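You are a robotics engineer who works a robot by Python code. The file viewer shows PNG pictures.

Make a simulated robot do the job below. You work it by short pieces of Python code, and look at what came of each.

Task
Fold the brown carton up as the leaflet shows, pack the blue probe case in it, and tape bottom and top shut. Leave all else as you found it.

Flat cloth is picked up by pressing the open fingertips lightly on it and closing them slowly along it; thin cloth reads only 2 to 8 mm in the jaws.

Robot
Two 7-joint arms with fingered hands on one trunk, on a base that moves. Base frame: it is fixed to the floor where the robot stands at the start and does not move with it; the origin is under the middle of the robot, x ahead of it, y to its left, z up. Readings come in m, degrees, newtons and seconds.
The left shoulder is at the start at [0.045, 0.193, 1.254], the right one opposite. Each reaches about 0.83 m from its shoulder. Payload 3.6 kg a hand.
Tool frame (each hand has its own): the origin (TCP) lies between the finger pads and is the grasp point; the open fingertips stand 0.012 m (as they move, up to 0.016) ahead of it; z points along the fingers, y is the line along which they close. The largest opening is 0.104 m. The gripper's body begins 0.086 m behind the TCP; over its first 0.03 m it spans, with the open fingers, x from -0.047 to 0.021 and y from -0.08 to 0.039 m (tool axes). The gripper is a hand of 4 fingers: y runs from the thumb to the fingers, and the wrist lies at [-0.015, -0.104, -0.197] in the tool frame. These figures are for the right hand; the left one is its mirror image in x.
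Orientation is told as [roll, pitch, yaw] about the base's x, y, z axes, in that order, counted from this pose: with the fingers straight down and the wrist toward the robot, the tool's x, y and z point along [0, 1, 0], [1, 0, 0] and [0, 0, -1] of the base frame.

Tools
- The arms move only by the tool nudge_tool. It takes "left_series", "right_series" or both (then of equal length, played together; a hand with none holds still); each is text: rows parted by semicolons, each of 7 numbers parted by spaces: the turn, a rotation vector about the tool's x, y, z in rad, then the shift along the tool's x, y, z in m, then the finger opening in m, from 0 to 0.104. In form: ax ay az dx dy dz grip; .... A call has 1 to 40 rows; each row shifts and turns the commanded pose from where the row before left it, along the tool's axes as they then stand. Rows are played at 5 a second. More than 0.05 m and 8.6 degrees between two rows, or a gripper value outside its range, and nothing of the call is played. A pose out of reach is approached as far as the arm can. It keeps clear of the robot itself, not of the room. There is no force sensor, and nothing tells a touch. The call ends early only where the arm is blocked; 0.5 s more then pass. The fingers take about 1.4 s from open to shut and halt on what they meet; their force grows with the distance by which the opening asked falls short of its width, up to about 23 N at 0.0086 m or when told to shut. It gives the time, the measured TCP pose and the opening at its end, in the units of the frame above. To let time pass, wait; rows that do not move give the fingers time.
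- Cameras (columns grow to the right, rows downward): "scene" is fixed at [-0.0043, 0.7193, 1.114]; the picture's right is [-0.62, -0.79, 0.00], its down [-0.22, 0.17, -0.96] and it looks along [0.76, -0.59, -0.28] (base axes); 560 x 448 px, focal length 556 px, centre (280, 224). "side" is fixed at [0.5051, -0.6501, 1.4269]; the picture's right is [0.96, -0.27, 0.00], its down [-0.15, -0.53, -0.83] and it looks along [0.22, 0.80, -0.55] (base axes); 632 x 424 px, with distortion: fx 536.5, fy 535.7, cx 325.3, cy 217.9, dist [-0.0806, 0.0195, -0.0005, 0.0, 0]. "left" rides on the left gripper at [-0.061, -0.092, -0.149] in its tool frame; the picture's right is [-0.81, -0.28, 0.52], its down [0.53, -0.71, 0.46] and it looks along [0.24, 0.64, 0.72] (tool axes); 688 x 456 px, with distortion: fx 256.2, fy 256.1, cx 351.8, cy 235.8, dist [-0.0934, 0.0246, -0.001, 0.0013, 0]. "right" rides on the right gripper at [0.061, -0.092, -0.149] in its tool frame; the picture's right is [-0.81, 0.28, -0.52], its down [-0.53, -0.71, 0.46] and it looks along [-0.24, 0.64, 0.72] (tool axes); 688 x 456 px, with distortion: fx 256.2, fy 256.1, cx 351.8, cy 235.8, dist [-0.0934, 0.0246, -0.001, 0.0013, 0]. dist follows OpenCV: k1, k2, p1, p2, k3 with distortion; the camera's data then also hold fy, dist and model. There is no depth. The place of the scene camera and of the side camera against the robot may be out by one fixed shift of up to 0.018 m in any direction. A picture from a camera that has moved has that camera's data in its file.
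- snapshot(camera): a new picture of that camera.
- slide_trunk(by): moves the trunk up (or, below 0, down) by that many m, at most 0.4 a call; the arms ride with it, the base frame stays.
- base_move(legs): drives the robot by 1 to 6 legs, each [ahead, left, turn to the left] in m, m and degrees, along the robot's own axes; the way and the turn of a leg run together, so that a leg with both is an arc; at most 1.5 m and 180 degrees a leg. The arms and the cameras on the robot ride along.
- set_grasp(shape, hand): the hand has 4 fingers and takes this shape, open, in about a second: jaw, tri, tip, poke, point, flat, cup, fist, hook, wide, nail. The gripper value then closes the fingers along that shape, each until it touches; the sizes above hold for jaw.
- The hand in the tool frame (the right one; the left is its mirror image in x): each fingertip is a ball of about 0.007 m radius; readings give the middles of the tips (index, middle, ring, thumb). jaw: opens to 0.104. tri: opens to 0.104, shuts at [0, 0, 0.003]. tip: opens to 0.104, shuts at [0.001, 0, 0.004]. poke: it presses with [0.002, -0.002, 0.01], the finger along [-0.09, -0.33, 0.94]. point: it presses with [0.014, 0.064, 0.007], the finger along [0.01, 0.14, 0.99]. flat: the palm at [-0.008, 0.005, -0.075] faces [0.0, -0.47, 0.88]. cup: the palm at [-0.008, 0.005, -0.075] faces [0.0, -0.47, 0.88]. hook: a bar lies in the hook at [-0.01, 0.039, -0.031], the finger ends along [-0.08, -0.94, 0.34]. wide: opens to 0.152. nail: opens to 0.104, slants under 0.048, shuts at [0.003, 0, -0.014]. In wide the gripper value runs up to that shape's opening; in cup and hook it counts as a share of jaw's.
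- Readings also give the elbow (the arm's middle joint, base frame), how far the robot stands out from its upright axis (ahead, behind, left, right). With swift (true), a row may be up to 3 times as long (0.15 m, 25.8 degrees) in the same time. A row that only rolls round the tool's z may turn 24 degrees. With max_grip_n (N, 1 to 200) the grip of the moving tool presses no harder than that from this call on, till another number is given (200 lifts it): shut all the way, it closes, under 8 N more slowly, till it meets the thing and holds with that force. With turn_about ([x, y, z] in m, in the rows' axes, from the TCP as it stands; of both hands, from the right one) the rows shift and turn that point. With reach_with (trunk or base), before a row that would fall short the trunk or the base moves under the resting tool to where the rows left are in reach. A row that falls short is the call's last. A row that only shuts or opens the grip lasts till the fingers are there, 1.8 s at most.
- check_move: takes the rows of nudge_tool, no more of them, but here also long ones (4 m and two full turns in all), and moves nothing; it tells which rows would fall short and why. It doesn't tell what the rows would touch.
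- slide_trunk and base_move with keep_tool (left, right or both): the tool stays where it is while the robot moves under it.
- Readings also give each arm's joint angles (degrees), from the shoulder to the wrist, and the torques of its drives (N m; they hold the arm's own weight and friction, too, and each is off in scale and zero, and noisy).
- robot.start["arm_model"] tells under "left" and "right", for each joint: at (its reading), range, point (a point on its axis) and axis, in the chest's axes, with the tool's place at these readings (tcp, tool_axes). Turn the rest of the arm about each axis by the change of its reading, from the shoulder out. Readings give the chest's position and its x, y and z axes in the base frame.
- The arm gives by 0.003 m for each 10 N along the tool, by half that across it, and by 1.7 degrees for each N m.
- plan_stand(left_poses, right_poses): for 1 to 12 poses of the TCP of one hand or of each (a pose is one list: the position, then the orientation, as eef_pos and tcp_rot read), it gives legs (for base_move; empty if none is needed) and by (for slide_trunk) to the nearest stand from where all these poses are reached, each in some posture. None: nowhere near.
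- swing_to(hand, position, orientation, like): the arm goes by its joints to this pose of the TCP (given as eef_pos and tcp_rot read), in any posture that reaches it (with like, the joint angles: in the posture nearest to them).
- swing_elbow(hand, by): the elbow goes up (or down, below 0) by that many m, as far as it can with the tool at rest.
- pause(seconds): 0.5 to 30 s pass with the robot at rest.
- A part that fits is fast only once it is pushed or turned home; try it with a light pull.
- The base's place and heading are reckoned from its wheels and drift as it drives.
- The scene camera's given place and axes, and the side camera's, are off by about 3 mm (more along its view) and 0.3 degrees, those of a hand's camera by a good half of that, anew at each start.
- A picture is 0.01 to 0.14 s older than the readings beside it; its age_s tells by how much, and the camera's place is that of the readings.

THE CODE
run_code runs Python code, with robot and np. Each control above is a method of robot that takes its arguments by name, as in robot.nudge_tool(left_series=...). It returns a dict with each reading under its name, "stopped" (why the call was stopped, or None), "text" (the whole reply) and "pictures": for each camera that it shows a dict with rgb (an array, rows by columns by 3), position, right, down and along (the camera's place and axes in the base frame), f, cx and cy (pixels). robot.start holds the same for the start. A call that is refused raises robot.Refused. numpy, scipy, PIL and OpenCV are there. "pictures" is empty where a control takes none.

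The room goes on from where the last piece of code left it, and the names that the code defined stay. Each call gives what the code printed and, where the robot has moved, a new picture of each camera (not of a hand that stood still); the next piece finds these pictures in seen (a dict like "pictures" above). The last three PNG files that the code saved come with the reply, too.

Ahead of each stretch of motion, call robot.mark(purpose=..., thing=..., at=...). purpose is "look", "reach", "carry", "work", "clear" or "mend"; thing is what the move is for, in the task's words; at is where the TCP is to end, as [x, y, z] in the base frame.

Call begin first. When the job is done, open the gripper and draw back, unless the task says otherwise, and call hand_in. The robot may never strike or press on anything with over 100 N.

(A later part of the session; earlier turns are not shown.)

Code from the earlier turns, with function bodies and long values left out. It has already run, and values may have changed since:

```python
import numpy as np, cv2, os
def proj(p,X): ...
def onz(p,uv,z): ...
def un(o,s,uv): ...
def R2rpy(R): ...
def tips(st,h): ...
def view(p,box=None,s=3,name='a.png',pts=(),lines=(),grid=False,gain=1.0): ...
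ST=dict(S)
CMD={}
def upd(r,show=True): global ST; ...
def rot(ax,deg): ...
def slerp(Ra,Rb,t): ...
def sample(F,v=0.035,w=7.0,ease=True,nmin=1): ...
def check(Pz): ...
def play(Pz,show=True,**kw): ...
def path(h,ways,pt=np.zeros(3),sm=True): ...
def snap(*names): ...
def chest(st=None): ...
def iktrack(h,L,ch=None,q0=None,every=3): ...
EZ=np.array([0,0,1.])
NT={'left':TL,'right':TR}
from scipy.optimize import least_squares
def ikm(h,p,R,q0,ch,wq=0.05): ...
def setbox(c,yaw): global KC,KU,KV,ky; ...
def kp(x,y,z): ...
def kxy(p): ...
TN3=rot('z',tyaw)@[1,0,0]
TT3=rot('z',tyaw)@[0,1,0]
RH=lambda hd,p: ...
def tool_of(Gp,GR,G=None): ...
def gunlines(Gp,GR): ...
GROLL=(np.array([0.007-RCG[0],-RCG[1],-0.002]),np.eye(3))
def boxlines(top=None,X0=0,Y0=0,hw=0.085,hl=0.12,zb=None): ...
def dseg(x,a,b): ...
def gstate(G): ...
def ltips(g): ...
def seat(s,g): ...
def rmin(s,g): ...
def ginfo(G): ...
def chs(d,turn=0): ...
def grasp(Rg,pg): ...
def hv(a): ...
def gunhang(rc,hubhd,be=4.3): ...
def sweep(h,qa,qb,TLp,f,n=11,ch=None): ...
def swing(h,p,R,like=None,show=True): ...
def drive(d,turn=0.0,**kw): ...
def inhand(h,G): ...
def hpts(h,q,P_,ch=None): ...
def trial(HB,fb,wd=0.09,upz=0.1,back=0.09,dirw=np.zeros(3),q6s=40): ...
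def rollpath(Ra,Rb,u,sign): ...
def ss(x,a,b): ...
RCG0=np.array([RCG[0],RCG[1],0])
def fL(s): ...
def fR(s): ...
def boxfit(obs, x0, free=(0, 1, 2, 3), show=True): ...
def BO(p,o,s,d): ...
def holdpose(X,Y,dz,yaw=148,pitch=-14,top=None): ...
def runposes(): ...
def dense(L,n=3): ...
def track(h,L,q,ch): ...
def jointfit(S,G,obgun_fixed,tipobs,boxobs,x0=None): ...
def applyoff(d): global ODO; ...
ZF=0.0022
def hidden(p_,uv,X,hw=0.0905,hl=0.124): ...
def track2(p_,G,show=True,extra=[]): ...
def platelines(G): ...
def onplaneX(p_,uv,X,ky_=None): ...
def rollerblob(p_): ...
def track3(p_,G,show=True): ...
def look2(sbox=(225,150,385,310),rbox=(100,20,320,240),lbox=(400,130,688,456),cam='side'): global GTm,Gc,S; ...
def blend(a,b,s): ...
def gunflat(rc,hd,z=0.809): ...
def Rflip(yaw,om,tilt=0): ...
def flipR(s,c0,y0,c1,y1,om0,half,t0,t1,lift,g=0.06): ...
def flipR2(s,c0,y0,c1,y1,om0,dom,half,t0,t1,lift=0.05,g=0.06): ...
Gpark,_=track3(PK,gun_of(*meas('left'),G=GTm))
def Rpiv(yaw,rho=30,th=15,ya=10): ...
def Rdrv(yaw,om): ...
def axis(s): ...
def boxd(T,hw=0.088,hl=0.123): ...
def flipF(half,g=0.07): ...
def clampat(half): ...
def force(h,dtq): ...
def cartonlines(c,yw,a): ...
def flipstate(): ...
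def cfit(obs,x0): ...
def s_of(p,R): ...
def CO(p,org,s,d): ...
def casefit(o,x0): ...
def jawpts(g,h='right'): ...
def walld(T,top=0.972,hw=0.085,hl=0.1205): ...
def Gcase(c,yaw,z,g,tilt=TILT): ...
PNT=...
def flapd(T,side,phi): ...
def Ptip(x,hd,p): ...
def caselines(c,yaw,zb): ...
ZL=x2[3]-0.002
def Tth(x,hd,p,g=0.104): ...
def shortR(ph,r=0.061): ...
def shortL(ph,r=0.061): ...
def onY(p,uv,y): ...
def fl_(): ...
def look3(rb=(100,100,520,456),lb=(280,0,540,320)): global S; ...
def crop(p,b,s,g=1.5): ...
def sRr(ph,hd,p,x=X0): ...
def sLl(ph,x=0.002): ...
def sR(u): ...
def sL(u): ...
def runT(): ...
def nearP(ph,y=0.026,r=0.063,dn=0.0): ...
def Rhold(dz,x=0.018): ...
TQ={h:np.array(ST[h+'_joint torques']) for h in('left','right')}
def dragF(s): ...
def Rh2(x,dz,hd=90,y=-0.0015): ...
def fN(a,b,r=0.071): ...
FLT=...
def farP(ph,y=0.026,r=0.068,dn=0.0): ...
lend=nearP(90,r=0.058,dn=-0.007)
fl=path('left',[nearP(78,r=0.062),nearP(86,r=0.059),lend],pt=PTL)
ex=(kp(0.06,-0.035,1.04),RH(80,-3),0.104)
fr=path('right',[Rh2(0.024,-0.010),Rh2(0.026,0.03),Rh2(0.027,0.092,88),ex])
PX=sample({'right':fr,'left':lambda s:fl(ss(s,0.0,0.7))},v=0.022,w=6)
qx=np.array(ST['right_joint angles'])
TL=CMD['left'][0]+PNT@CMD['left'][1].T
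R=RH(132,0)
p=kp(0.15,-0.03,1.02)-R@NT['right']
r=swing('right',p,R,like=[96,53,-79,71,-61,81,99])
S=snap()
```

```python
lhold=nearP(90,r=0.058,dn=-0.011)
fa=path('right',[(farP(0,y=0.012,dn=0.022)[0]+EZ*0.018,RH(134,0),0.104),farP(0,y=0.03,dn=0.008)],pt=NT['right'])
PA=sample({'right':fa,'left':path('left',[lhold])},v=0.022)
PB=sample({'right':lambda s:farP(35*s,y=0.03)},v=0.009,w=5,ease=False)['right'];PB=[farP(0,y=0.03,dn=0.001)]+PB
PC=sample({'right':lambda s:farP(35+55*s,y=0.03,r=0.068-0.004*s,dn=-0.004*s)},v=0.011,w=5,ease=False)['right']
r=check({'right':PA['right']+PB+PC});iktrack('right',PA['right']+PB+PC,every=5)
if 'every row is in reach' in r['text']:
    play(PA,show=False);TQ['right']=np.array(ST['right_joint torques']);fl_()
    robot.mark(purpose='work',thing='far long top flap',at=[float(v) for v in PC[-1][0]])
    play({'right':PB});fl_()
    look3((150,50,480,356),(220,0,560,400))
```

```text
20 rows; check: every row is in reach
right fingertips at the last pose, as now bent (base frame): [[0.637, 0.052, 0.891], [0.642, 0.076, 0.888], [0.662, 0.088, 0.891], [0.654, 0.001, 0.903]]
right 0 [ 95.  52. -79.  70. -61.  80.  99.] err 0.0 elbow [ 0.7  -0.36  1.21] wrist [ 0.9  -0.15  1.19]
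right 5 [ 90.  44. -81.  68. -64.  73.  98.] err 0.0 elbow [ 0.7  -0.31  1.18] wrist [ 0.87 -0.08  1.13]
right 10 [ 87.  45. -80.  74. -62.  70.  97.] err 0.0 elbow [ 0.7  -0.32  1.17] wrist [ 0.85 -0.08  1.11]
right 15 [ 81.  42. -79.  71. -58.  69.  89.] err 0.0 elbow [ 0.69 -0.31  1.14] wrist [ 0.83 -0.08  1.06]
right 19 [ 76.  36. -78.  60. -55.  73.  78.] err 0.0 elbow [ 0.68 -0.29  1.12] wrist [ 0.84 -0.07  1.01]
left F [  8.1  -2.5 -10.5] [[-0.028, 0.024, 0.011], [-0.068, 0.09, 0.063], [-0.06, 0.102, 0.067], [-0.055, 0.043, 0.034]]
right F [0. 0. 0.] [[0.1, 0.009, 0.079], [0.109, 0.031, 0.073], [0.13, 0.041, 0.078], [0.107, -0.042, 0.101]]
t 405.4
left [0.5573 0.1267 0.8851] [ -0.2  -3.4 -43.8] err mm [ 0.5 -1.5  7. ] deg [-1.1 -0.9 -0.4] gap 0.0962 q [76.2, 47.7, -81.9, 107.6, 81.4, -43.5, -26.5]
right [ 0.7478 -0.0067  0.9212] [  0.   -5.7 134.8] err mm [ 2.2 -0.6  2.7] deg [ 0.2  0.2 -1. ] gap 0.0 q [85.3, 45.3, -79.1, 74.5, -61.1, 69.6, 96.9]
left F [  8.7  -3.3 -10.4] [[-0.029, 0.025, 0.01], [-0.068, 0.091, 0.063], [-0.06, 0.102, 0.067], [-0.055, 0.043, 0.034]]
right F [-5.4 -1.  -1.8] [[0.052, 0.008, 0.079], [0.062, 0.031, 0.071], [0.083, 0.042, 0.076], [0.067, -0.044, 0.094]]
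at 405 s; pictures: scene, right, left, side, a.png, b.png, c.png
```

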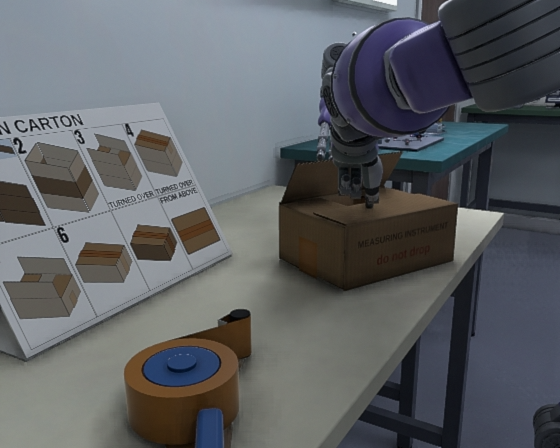

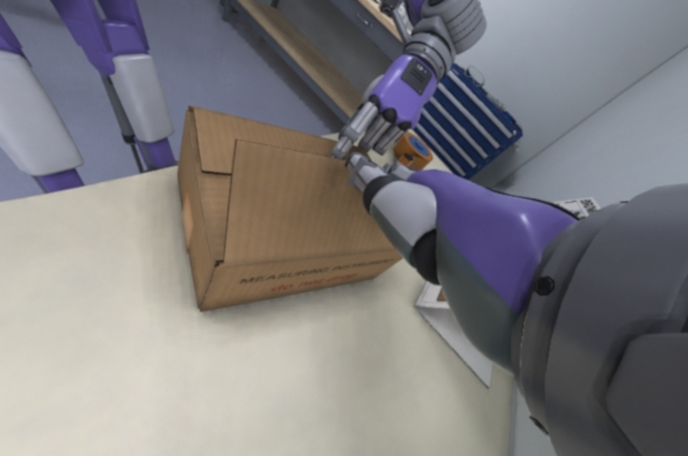

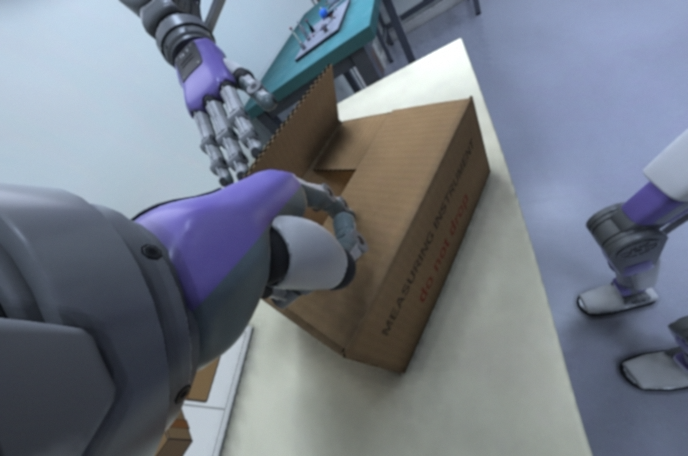

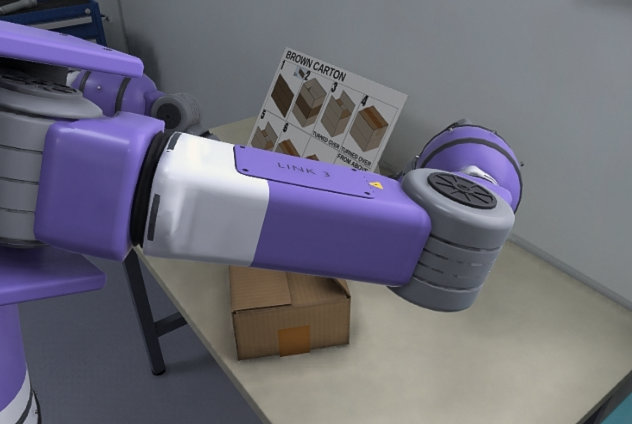

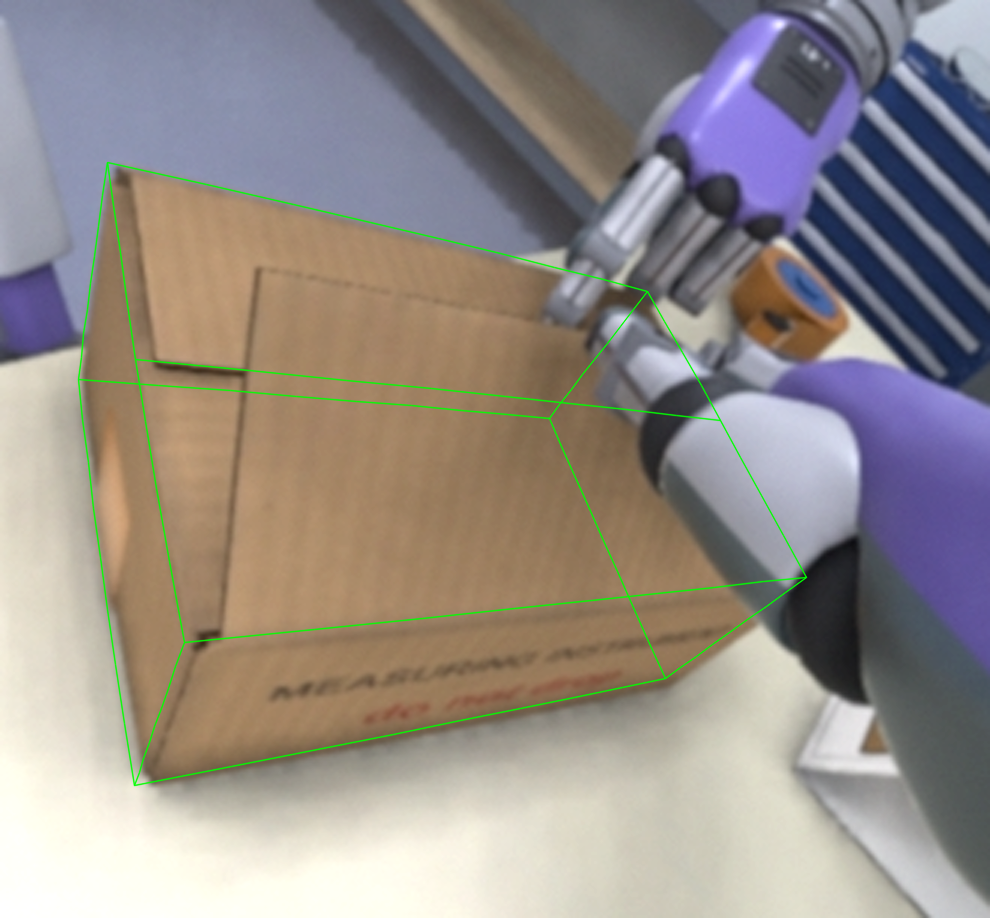

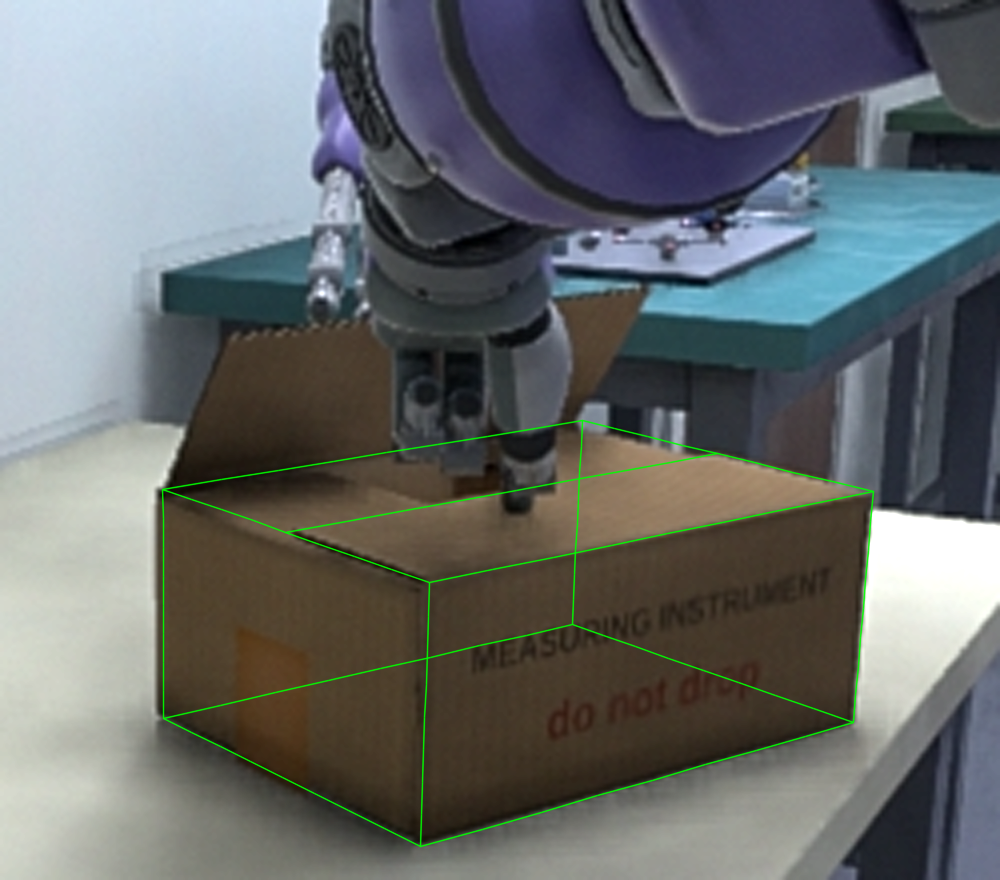

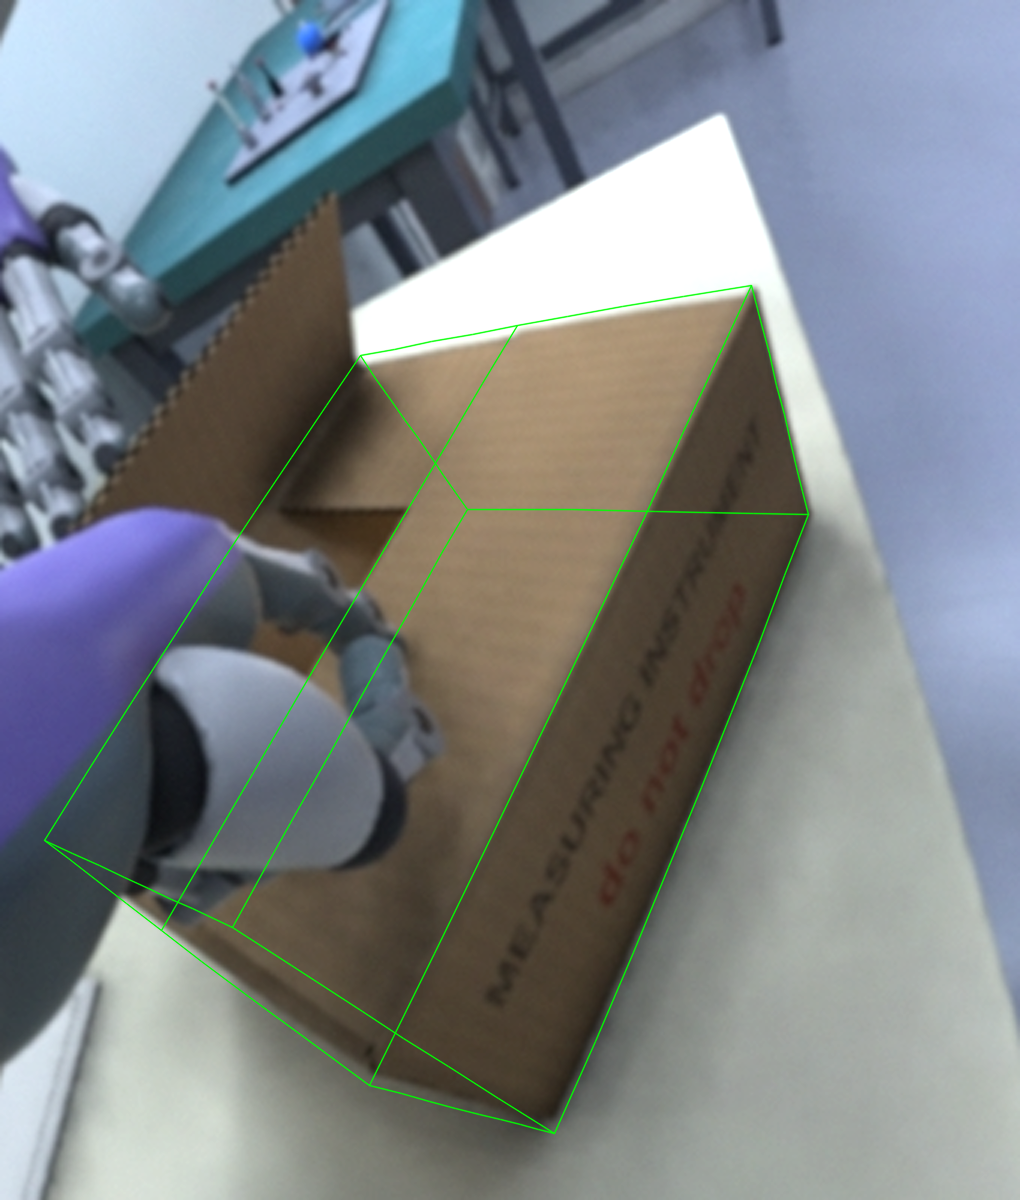

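```python
PC=sample({'right':lambda s:farP(35+55*s,y=0.03+0.004*s,r=0.068-0.009*min(1,s*2.5),dn=-0.004*s)},v=0.011,w=5,ease=False)['right']
def seamhold(x,y,dz,hd=146,pit=-14): R=RH(hd,pit);return (kp(x,y,ZL+dz)-R@NT['right'],R,0.104)
PD=[seamhold(0.018,0.036,0.000),seamhold(0.009,0.038,-0.002),seamhold(0.0,0.04,-0.003),seamhold(-0.007,0.04,-0.004)]
lb=[nearP(90,r=r_,dn=-0.010) for r_ in(0.056,0.052,0.048,0.046)]
play({'right':PC+PD,'left':[lhold]*len(PC)+lb});fl_();print(np.round(ST['right_fingertips'],4).tolist())
look3((150,50,480,356),(220,0,560,400))
```

```text
t 408.4
left [0.5456 0.1271 0.8843] [  0.   -2.8 -43.5] err mm [ 0.8 -1.9  5.2] deg [-0.6 -0.6 -0.1] gap 0.0001 q [75.7, 49.5, -82.1, 109.9, 79.6, -43.4, -24.9]
right [0.6855 0.0202 0.8405] [ -0.3 -15.4 142.2] err mm [-0.   0.8  3.9] deg [ 1.1  0.9 -0.4] gap 0.0 q [74.3, 36.6, -77.4, 65.4, -55.9, 69.0, 81.3]
left F [ 3.9 -2.1 -5.6] [[-0.037, 0.023, 0.009], [-0.079, 0.09, 0.062], [-0.072, 0.102, 0.067], [-0.067, 0.042, 0.033]]
right F [-2.6 -2.8 -6.6] [[-0.01, 0.017, 0.011], [-0.006, 0.041, 0.01], [0.014, 0.054, 0.013], [0.011, -0.035, 0.021]]
[[0.0114, 0.097, -0.0252], [-0.0107, 0.107, -0.0212], [-0.033, 0.099, -0.0258], [0.0417, 0.0553, -0.0471]]
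at 408 s; pictures: scene, right, left, side, a.png, b.png, c.png
```

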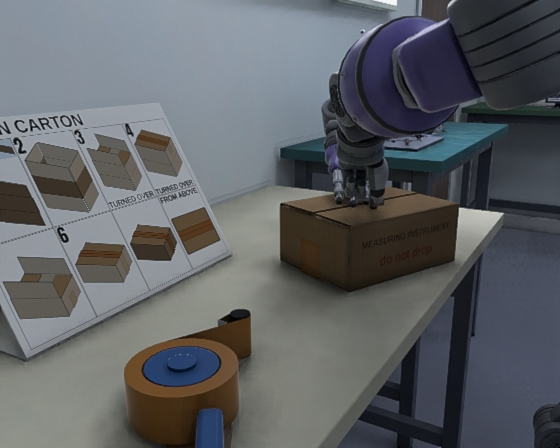

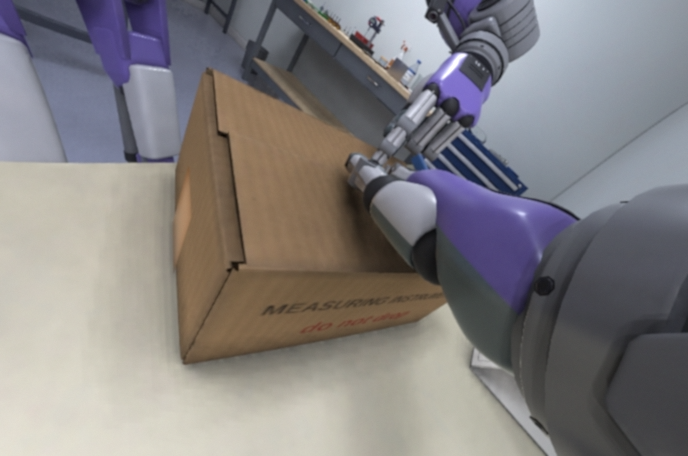

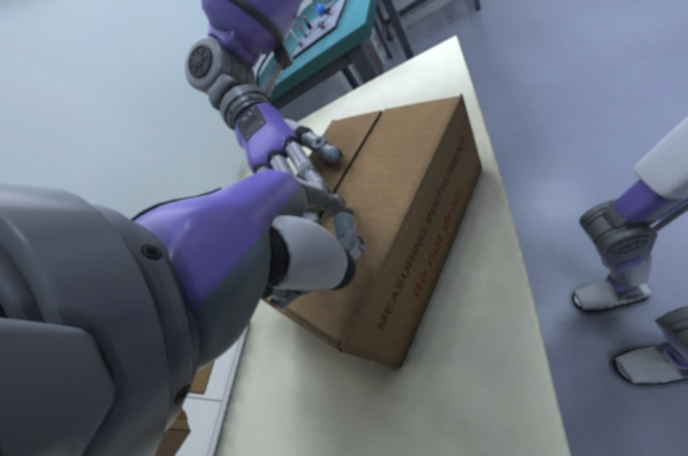

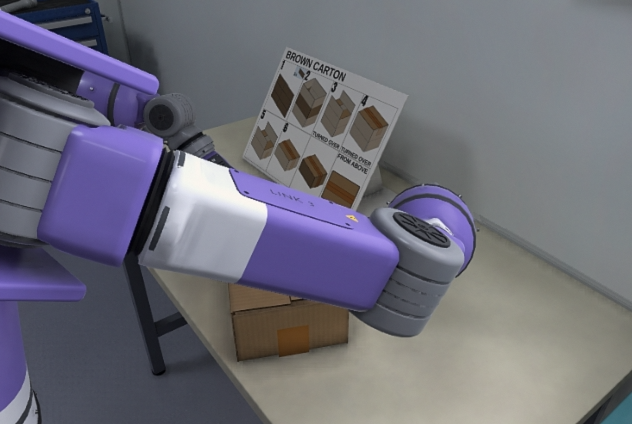

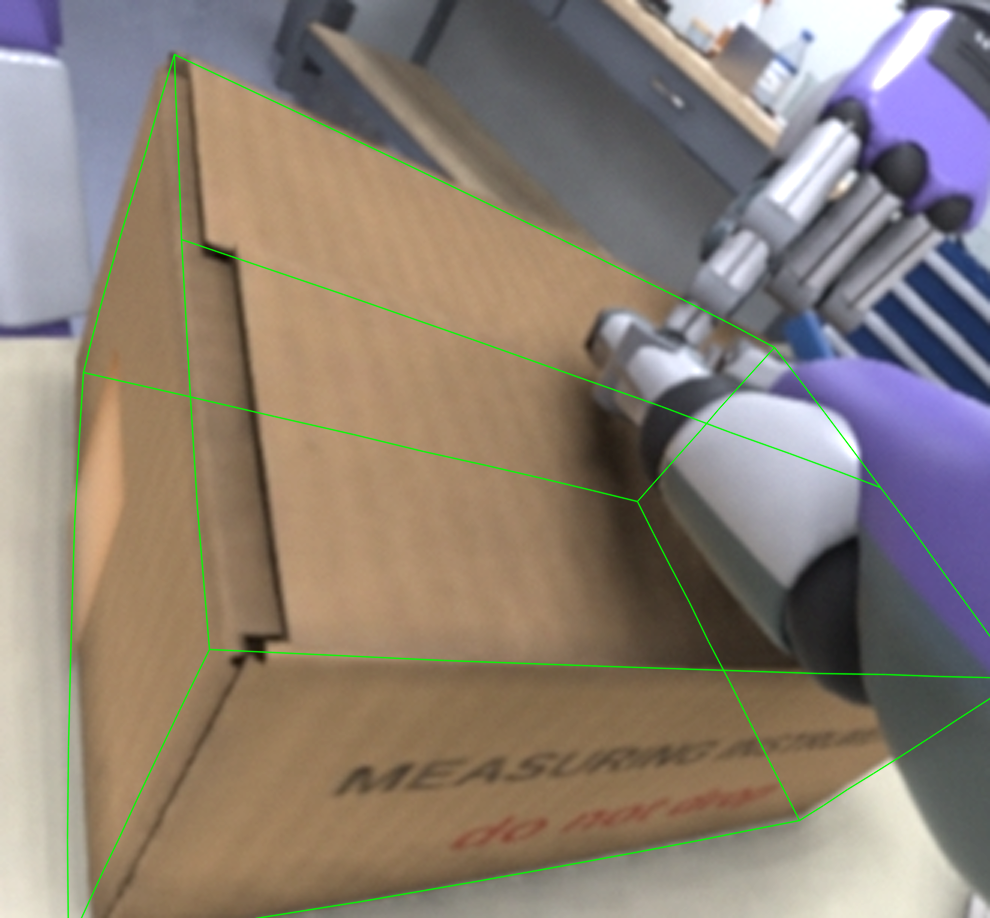

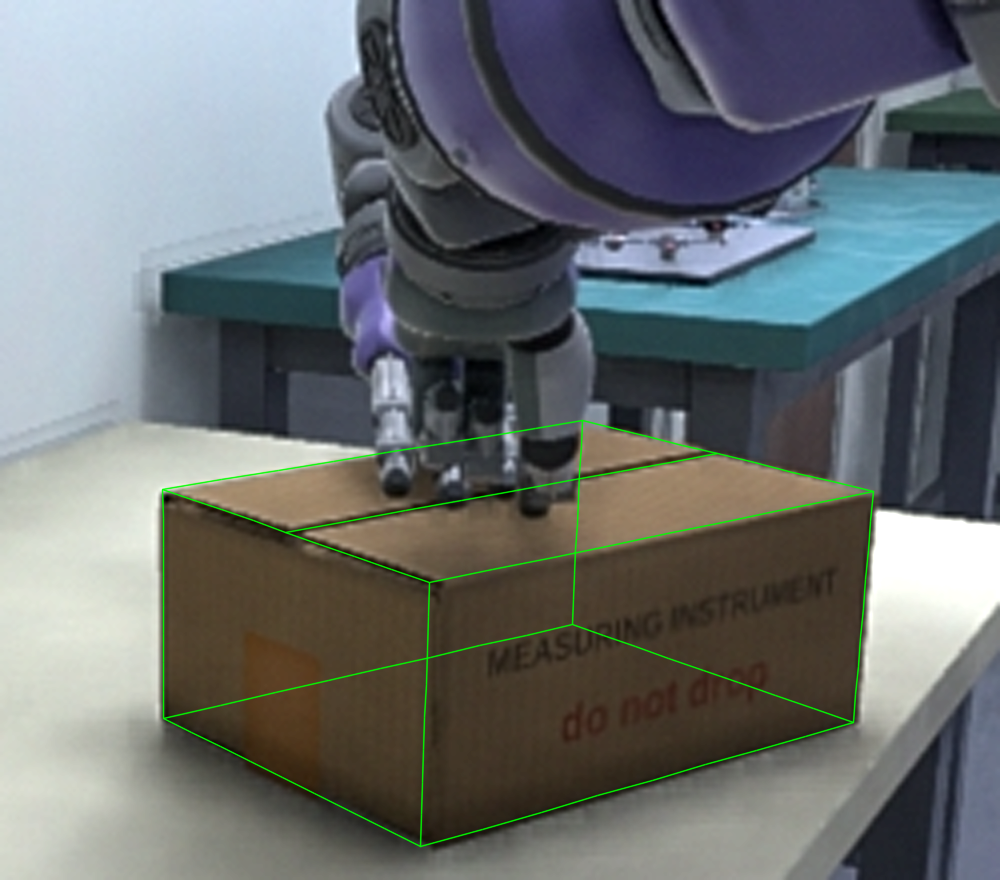

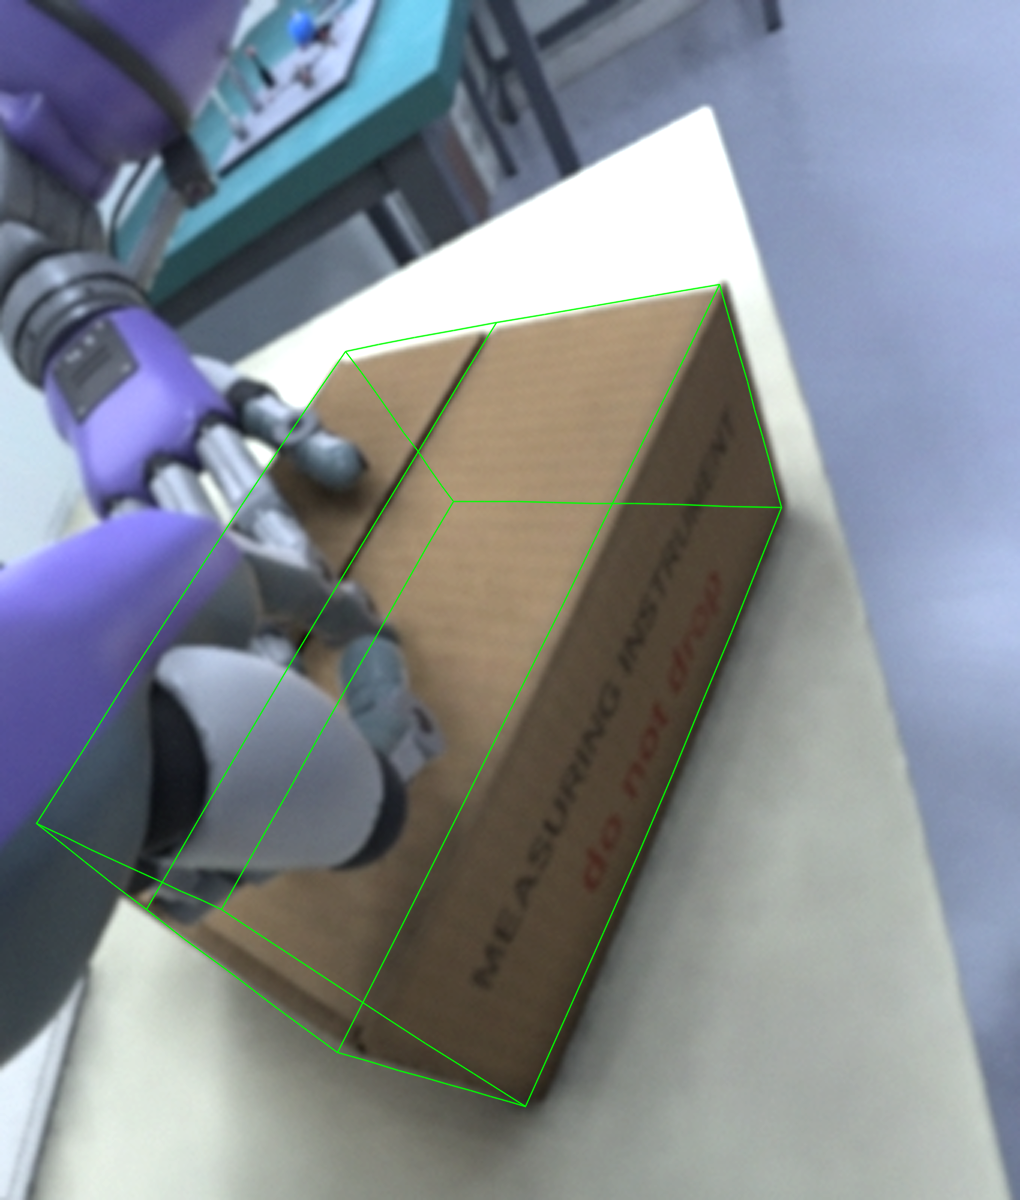

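```python
view(S['right'],(160,55,290,380),4,'a.png',gain=1.4);view(S['scene'],(270,180,470,300),7,'b.png',gain=1.8);view(S['side'],(220,275,370,370),8,'c.png',gain=1.6)
def boxfitS(obs,x0,free=(0,1,2,3,6)):
    x0=np.array(x0,float);free=list(free)
    def X(x,k): return np.array([x[0],x[1],0])+rot('z',x[2])@np.array([k[0]*x[4],k[1]*x[5]+k[0]*x[4]*np.radians(x[6]),x[3]+k[2]])
    def f(y):
        x=x0.copy();x[free]=y;return np.concatenate([proj(p,X(x,k)+(EZ*ZF if fx else 0))-uv for p,uv,k,fx in obs])
    s_=least_squares(f,x0[free],loss='soft_l1',x_scale=[{2:1.0,6:1.0}.get(i,0.002) for i in free]);x=x0.copy();x[free]=s_.x
    print('box',np.round(x,4),'res',np.round(s_.fun,1));return x
T_=lambda L,fx:[(*o,fx) for o in L]
oS=T_(BO(S['scene'],(240,80),4,{(-1,1,-.103):(441,845),(1,1,-.103):(166,720),(-1,-1,-.103):(859,722),(-1,1,0):(446,585),(1,1,0):(163,492),(-1,-1,0):(875,495)})+BO(S['side'],(0,0),1,{(-1,-1,-.103):(237,361),(1,-1,-.103):(347,343.5)}),1)
oH=T_(BO(S['left'],(220,0),3,{(-1,-1,0):(727,284),(-1,-1,-.103):(783,510),(-1,1,-.103):(543,1100)})+BO(S['right'],(0,0),1,{(-1,-1,0):(206,67),(1,-1,0):(229,268),(1,-1,-.103):(184,363),(1,1,-.103):(420,321)}),0)
x=boxfitS(oS+oH,[0.615,0.047,-3.4,0.884,0.0865,0.122,0]);x=boxfitS(oS+oH,x,(0,1,2,3,4,5,6))
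for n,uv in{'near flap end @hinge':(190,66),'near flap end @seam':(204,246),'far flap end @seam':(238,250),'far flap end @hinge':(287,636)}.items():
    print(n,np.round(kxy(onz(S['right'],un((150,50),3,uv),ZL+(0.002 if n=='far flap end @seam' else 0))),4))
```

```text
box [ 0.6165  0.0482 -2.5986  0.8835  0.0865  0.122   1.0749] res [-2.2  1.3 -1.1  0.9 -0.5  0.2 -1.3  0.2 -0.6  0.3  0.6 -0.7  1.2  1.9  0.4  0.9 -1.1 -0.8  0.5 -1.8 -1.   2.2 -1.2  0.4  1.1 -1.5 -4.3  0.5 -4.  -1.1]
box [ 0.6166  0.0474 -2.859   0.8837  0.0873  0.1203  1.1814] res [-1.   0.9 -0.3  0.2 -0.4  0.4 -0.1 -0.1  0.3 -0.2  0.7 -0.6  0.3  1.3  0.6  0.5 -0.3 -0.3  1.2 -1.2  0.  -0.   0.5  0.4  3.5 -0.7 -2.9  0.9 -4.5  0.2]
near flap end @hinge [-0.0837 -0.1184  0.8843]
near flap end @seam [-0.0003 -0.1181  0.8843]
far flap end @seam [ 0.0007 -0.1128  0.8863]
far flap end @hinge [ 0.084  -0.1127  0.8843]
at 408 s; pictures: a.png, b.png, c.png
```

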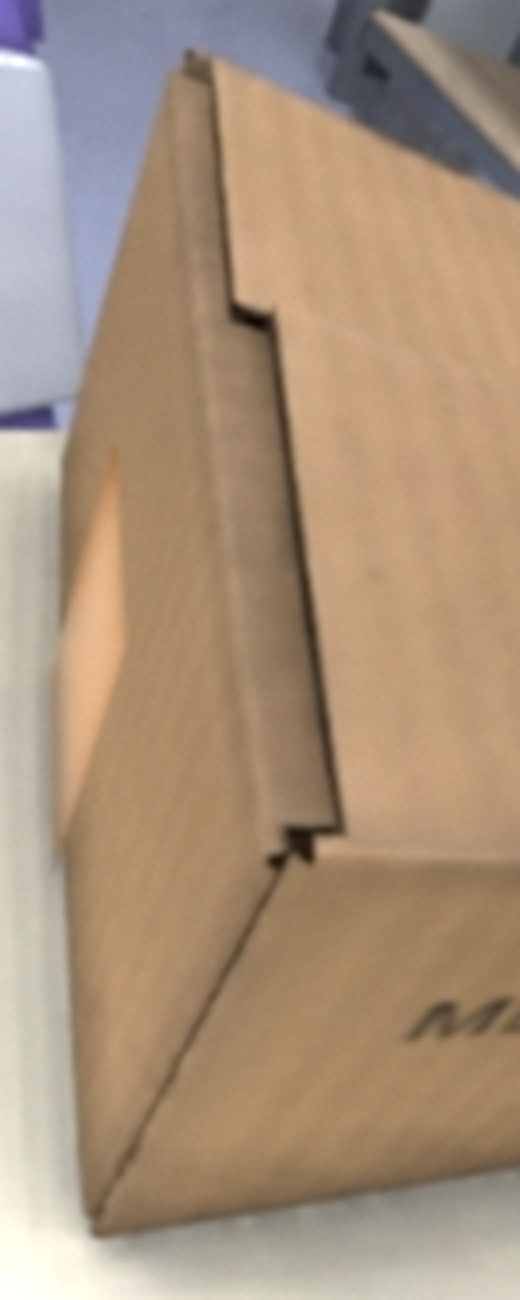

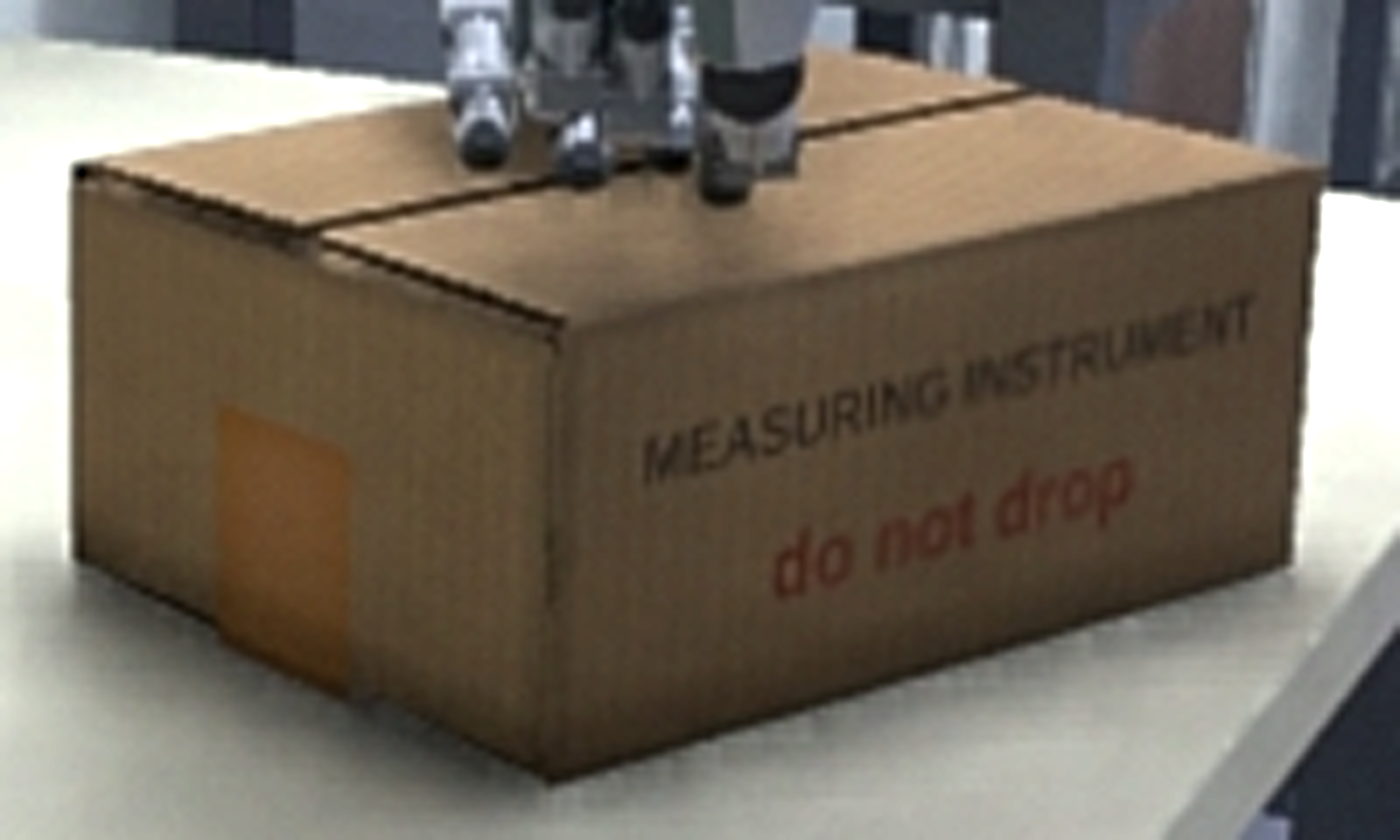

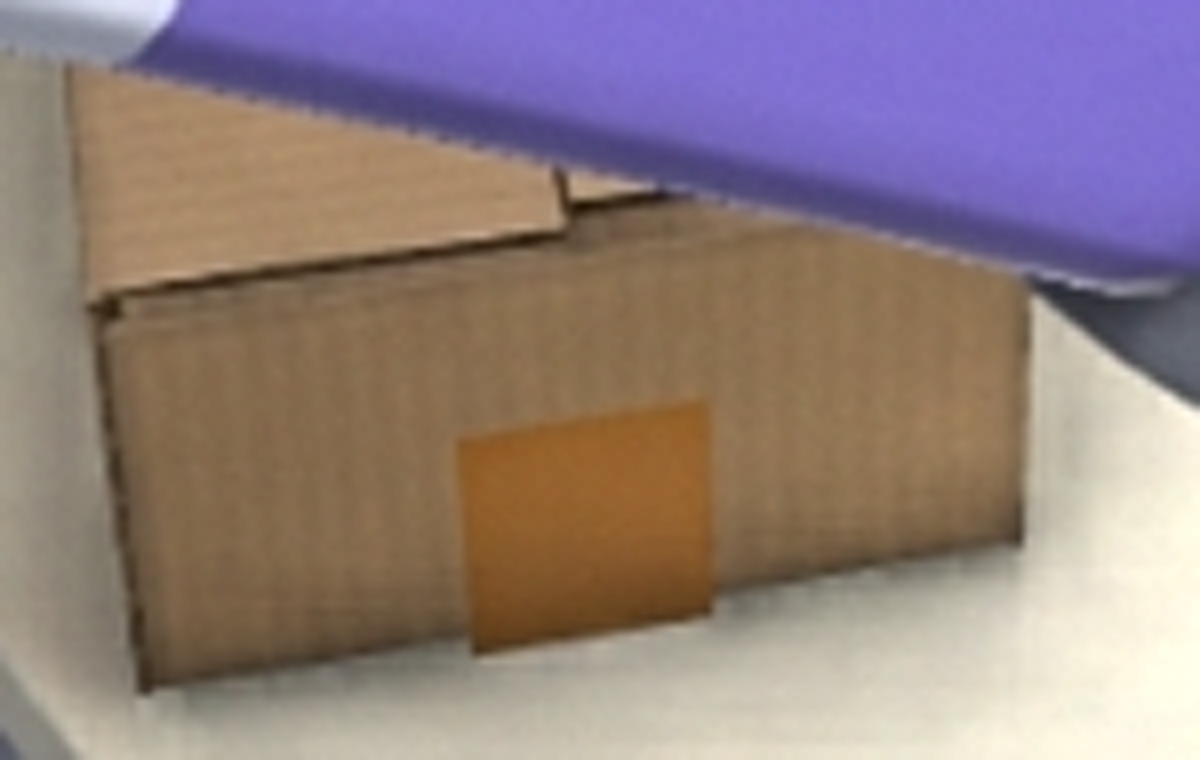

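```python
setbox((0.6166,0.0474),-3.0);ZL=0.8840
print(np.round([kxy(x)-[0,0,ZL] for x in tips(ST,'right')],4).tolist())
GP0=gunflat((Gpark[0]+Gpark[1]@RCG0)[:2],np.degrees(np.arctan2(Gpark[1][1,0],Gpark[1][0,0])),0.8096)
pg,Rg_=tool_of(*GP0,G=GROLL);print(pg,R2rpy(Rg_))
b=CMD['left'];a=CMD['right']
preG=(pg+EZ*0.095,Rg_,b[2])
fl=path('left',[(b[0]+EZ*0.04+np.array([-0.012,0.012,0]),b[1],b[2]),(np.array([0.485,0.29,0.945]),slerp(b[1],Rg_,0.35),b[2]),(np.array([0.435,0.44,0.93]),slerp(b[1],Rg_,0.8),b[2]),preG])
PZ=sample({'left':fl,'right':lambda s:(a[0]-EZ*0.0015*min(1,s*10),a[1],a[2])},v=0.04,w=7.5)
r=check(PZ);iktrack('left',PZ['left'],every=4)
if 'every row is in reach' in r['text']:
    robot.mark(purpose='reach',thing='tape gun',at=[float(v) for v in pg])
    play(PZ,show=False)
    upd(robot.set_grasp(shape='wide',hand='left'));CMD['left']=(*CMD['left'][:2],0.152)
    print(np.round([kxy(x)-[0,0,ZL] for x in tips(ST,'right')],4).tolist(),np.round(force('right',np.array(ST['right_joint torques'])-TQ['right']),1))
    S=snap();view(S['left'],(200,100,600,456),3,'a.png',lines=gunlines(*GP0),gain=1.3);view(S['scene'],(100,280,300,448),5,'b.png',lines=[[x+EZ*ZF for x in L] for L in gunlines(*GP0)],gain=1.4);view(S['scene'],(270,150,470,300),6,'c.png',gain=1.8)
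```

```text
[[-0.0077, 0.0165, 0.0065], [-0.0038, 0.0408, 0.0054], [0.0163, 0.054, 0.0078], [0.0127, -0.0347, 0.0164]]
[0.4245 0.503  0.8076] [ 0.      0.     59.8271]
16 rows; check: every row is in reach
left fingertips at the last pose, as now bent (base frame): [[0.468, 0.552, 0.906], [0.412, 0.501, 0.963], [0.398, 0.507, 0.968], [0.455, 0.52, 0.932]]
right fingertips at the last pose, as now bent (base frame): [[0.608, 0.064, 0.883], [0.614, 0.088, 0.882], [0.634, 0.1, 0.884], [0.627, 0.013, 0.894]]
left 0 [ 77.  51. -82. 112.  81. -45. -24.] err 0.0 elbow [0.2  0.32 1.14] wrist [0.47 0.22 1.09]
left 4 [ 78.  69. -77. 116.  77. -42.  -6.] err 0.0 elbow [0.12 0.33 1.19] wrist [0.4  0.3  1.13]
left 8 [ 75.  77. -75. 113.  64. -40.  21.] err 0.0 elbow [0.08 0.32 1.21] wrist [0.36 0.35 1.13]
left 12 [ 73.  77. -73. 104.  50. -45.  49.] err 0.0 elbow [0.08 0.32 1.21] wrist [0.35 0.39 1.12]
left 15 [ 72.  72. -72.  93.  44. -51.  63.] err 0.0 elbow [0.1  0.33 1.19] wrist [0.36 0.42 1.1 ]
t 413.1
left [0.4232 0.5029 0.904 ] [ 0.2  0.1 59.6] err mm [-1.3 -0.1  1.4] deg [ 0.   0.2 -0.2] gap 0.1271 q [73.8, 72.3, -73.5, 93.3, 44.6, -51.3, 62.3]
right [0.6849 0.0221 0.8412] [ -0.4 -15.8 142.3] err mm [-0.6  2.7  6.1] deg [ 1.4  1.2 -0.4] gap 0.096 q [74.4, 36.8, -77.1, 65.8, -55.6, 69.0, 81.2]
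[[-0.0077, 0.0171, 0.0073], [-0.0039, 0.0422, 0.0057], [0.0155, 0.0545, 0.0072], [0.0123, -0.0332, 0.0173]] [-1.2 -2.4 -8.8]
at 413 s; pictures: scene, right, left, side, a.png, b.png, c.png
```

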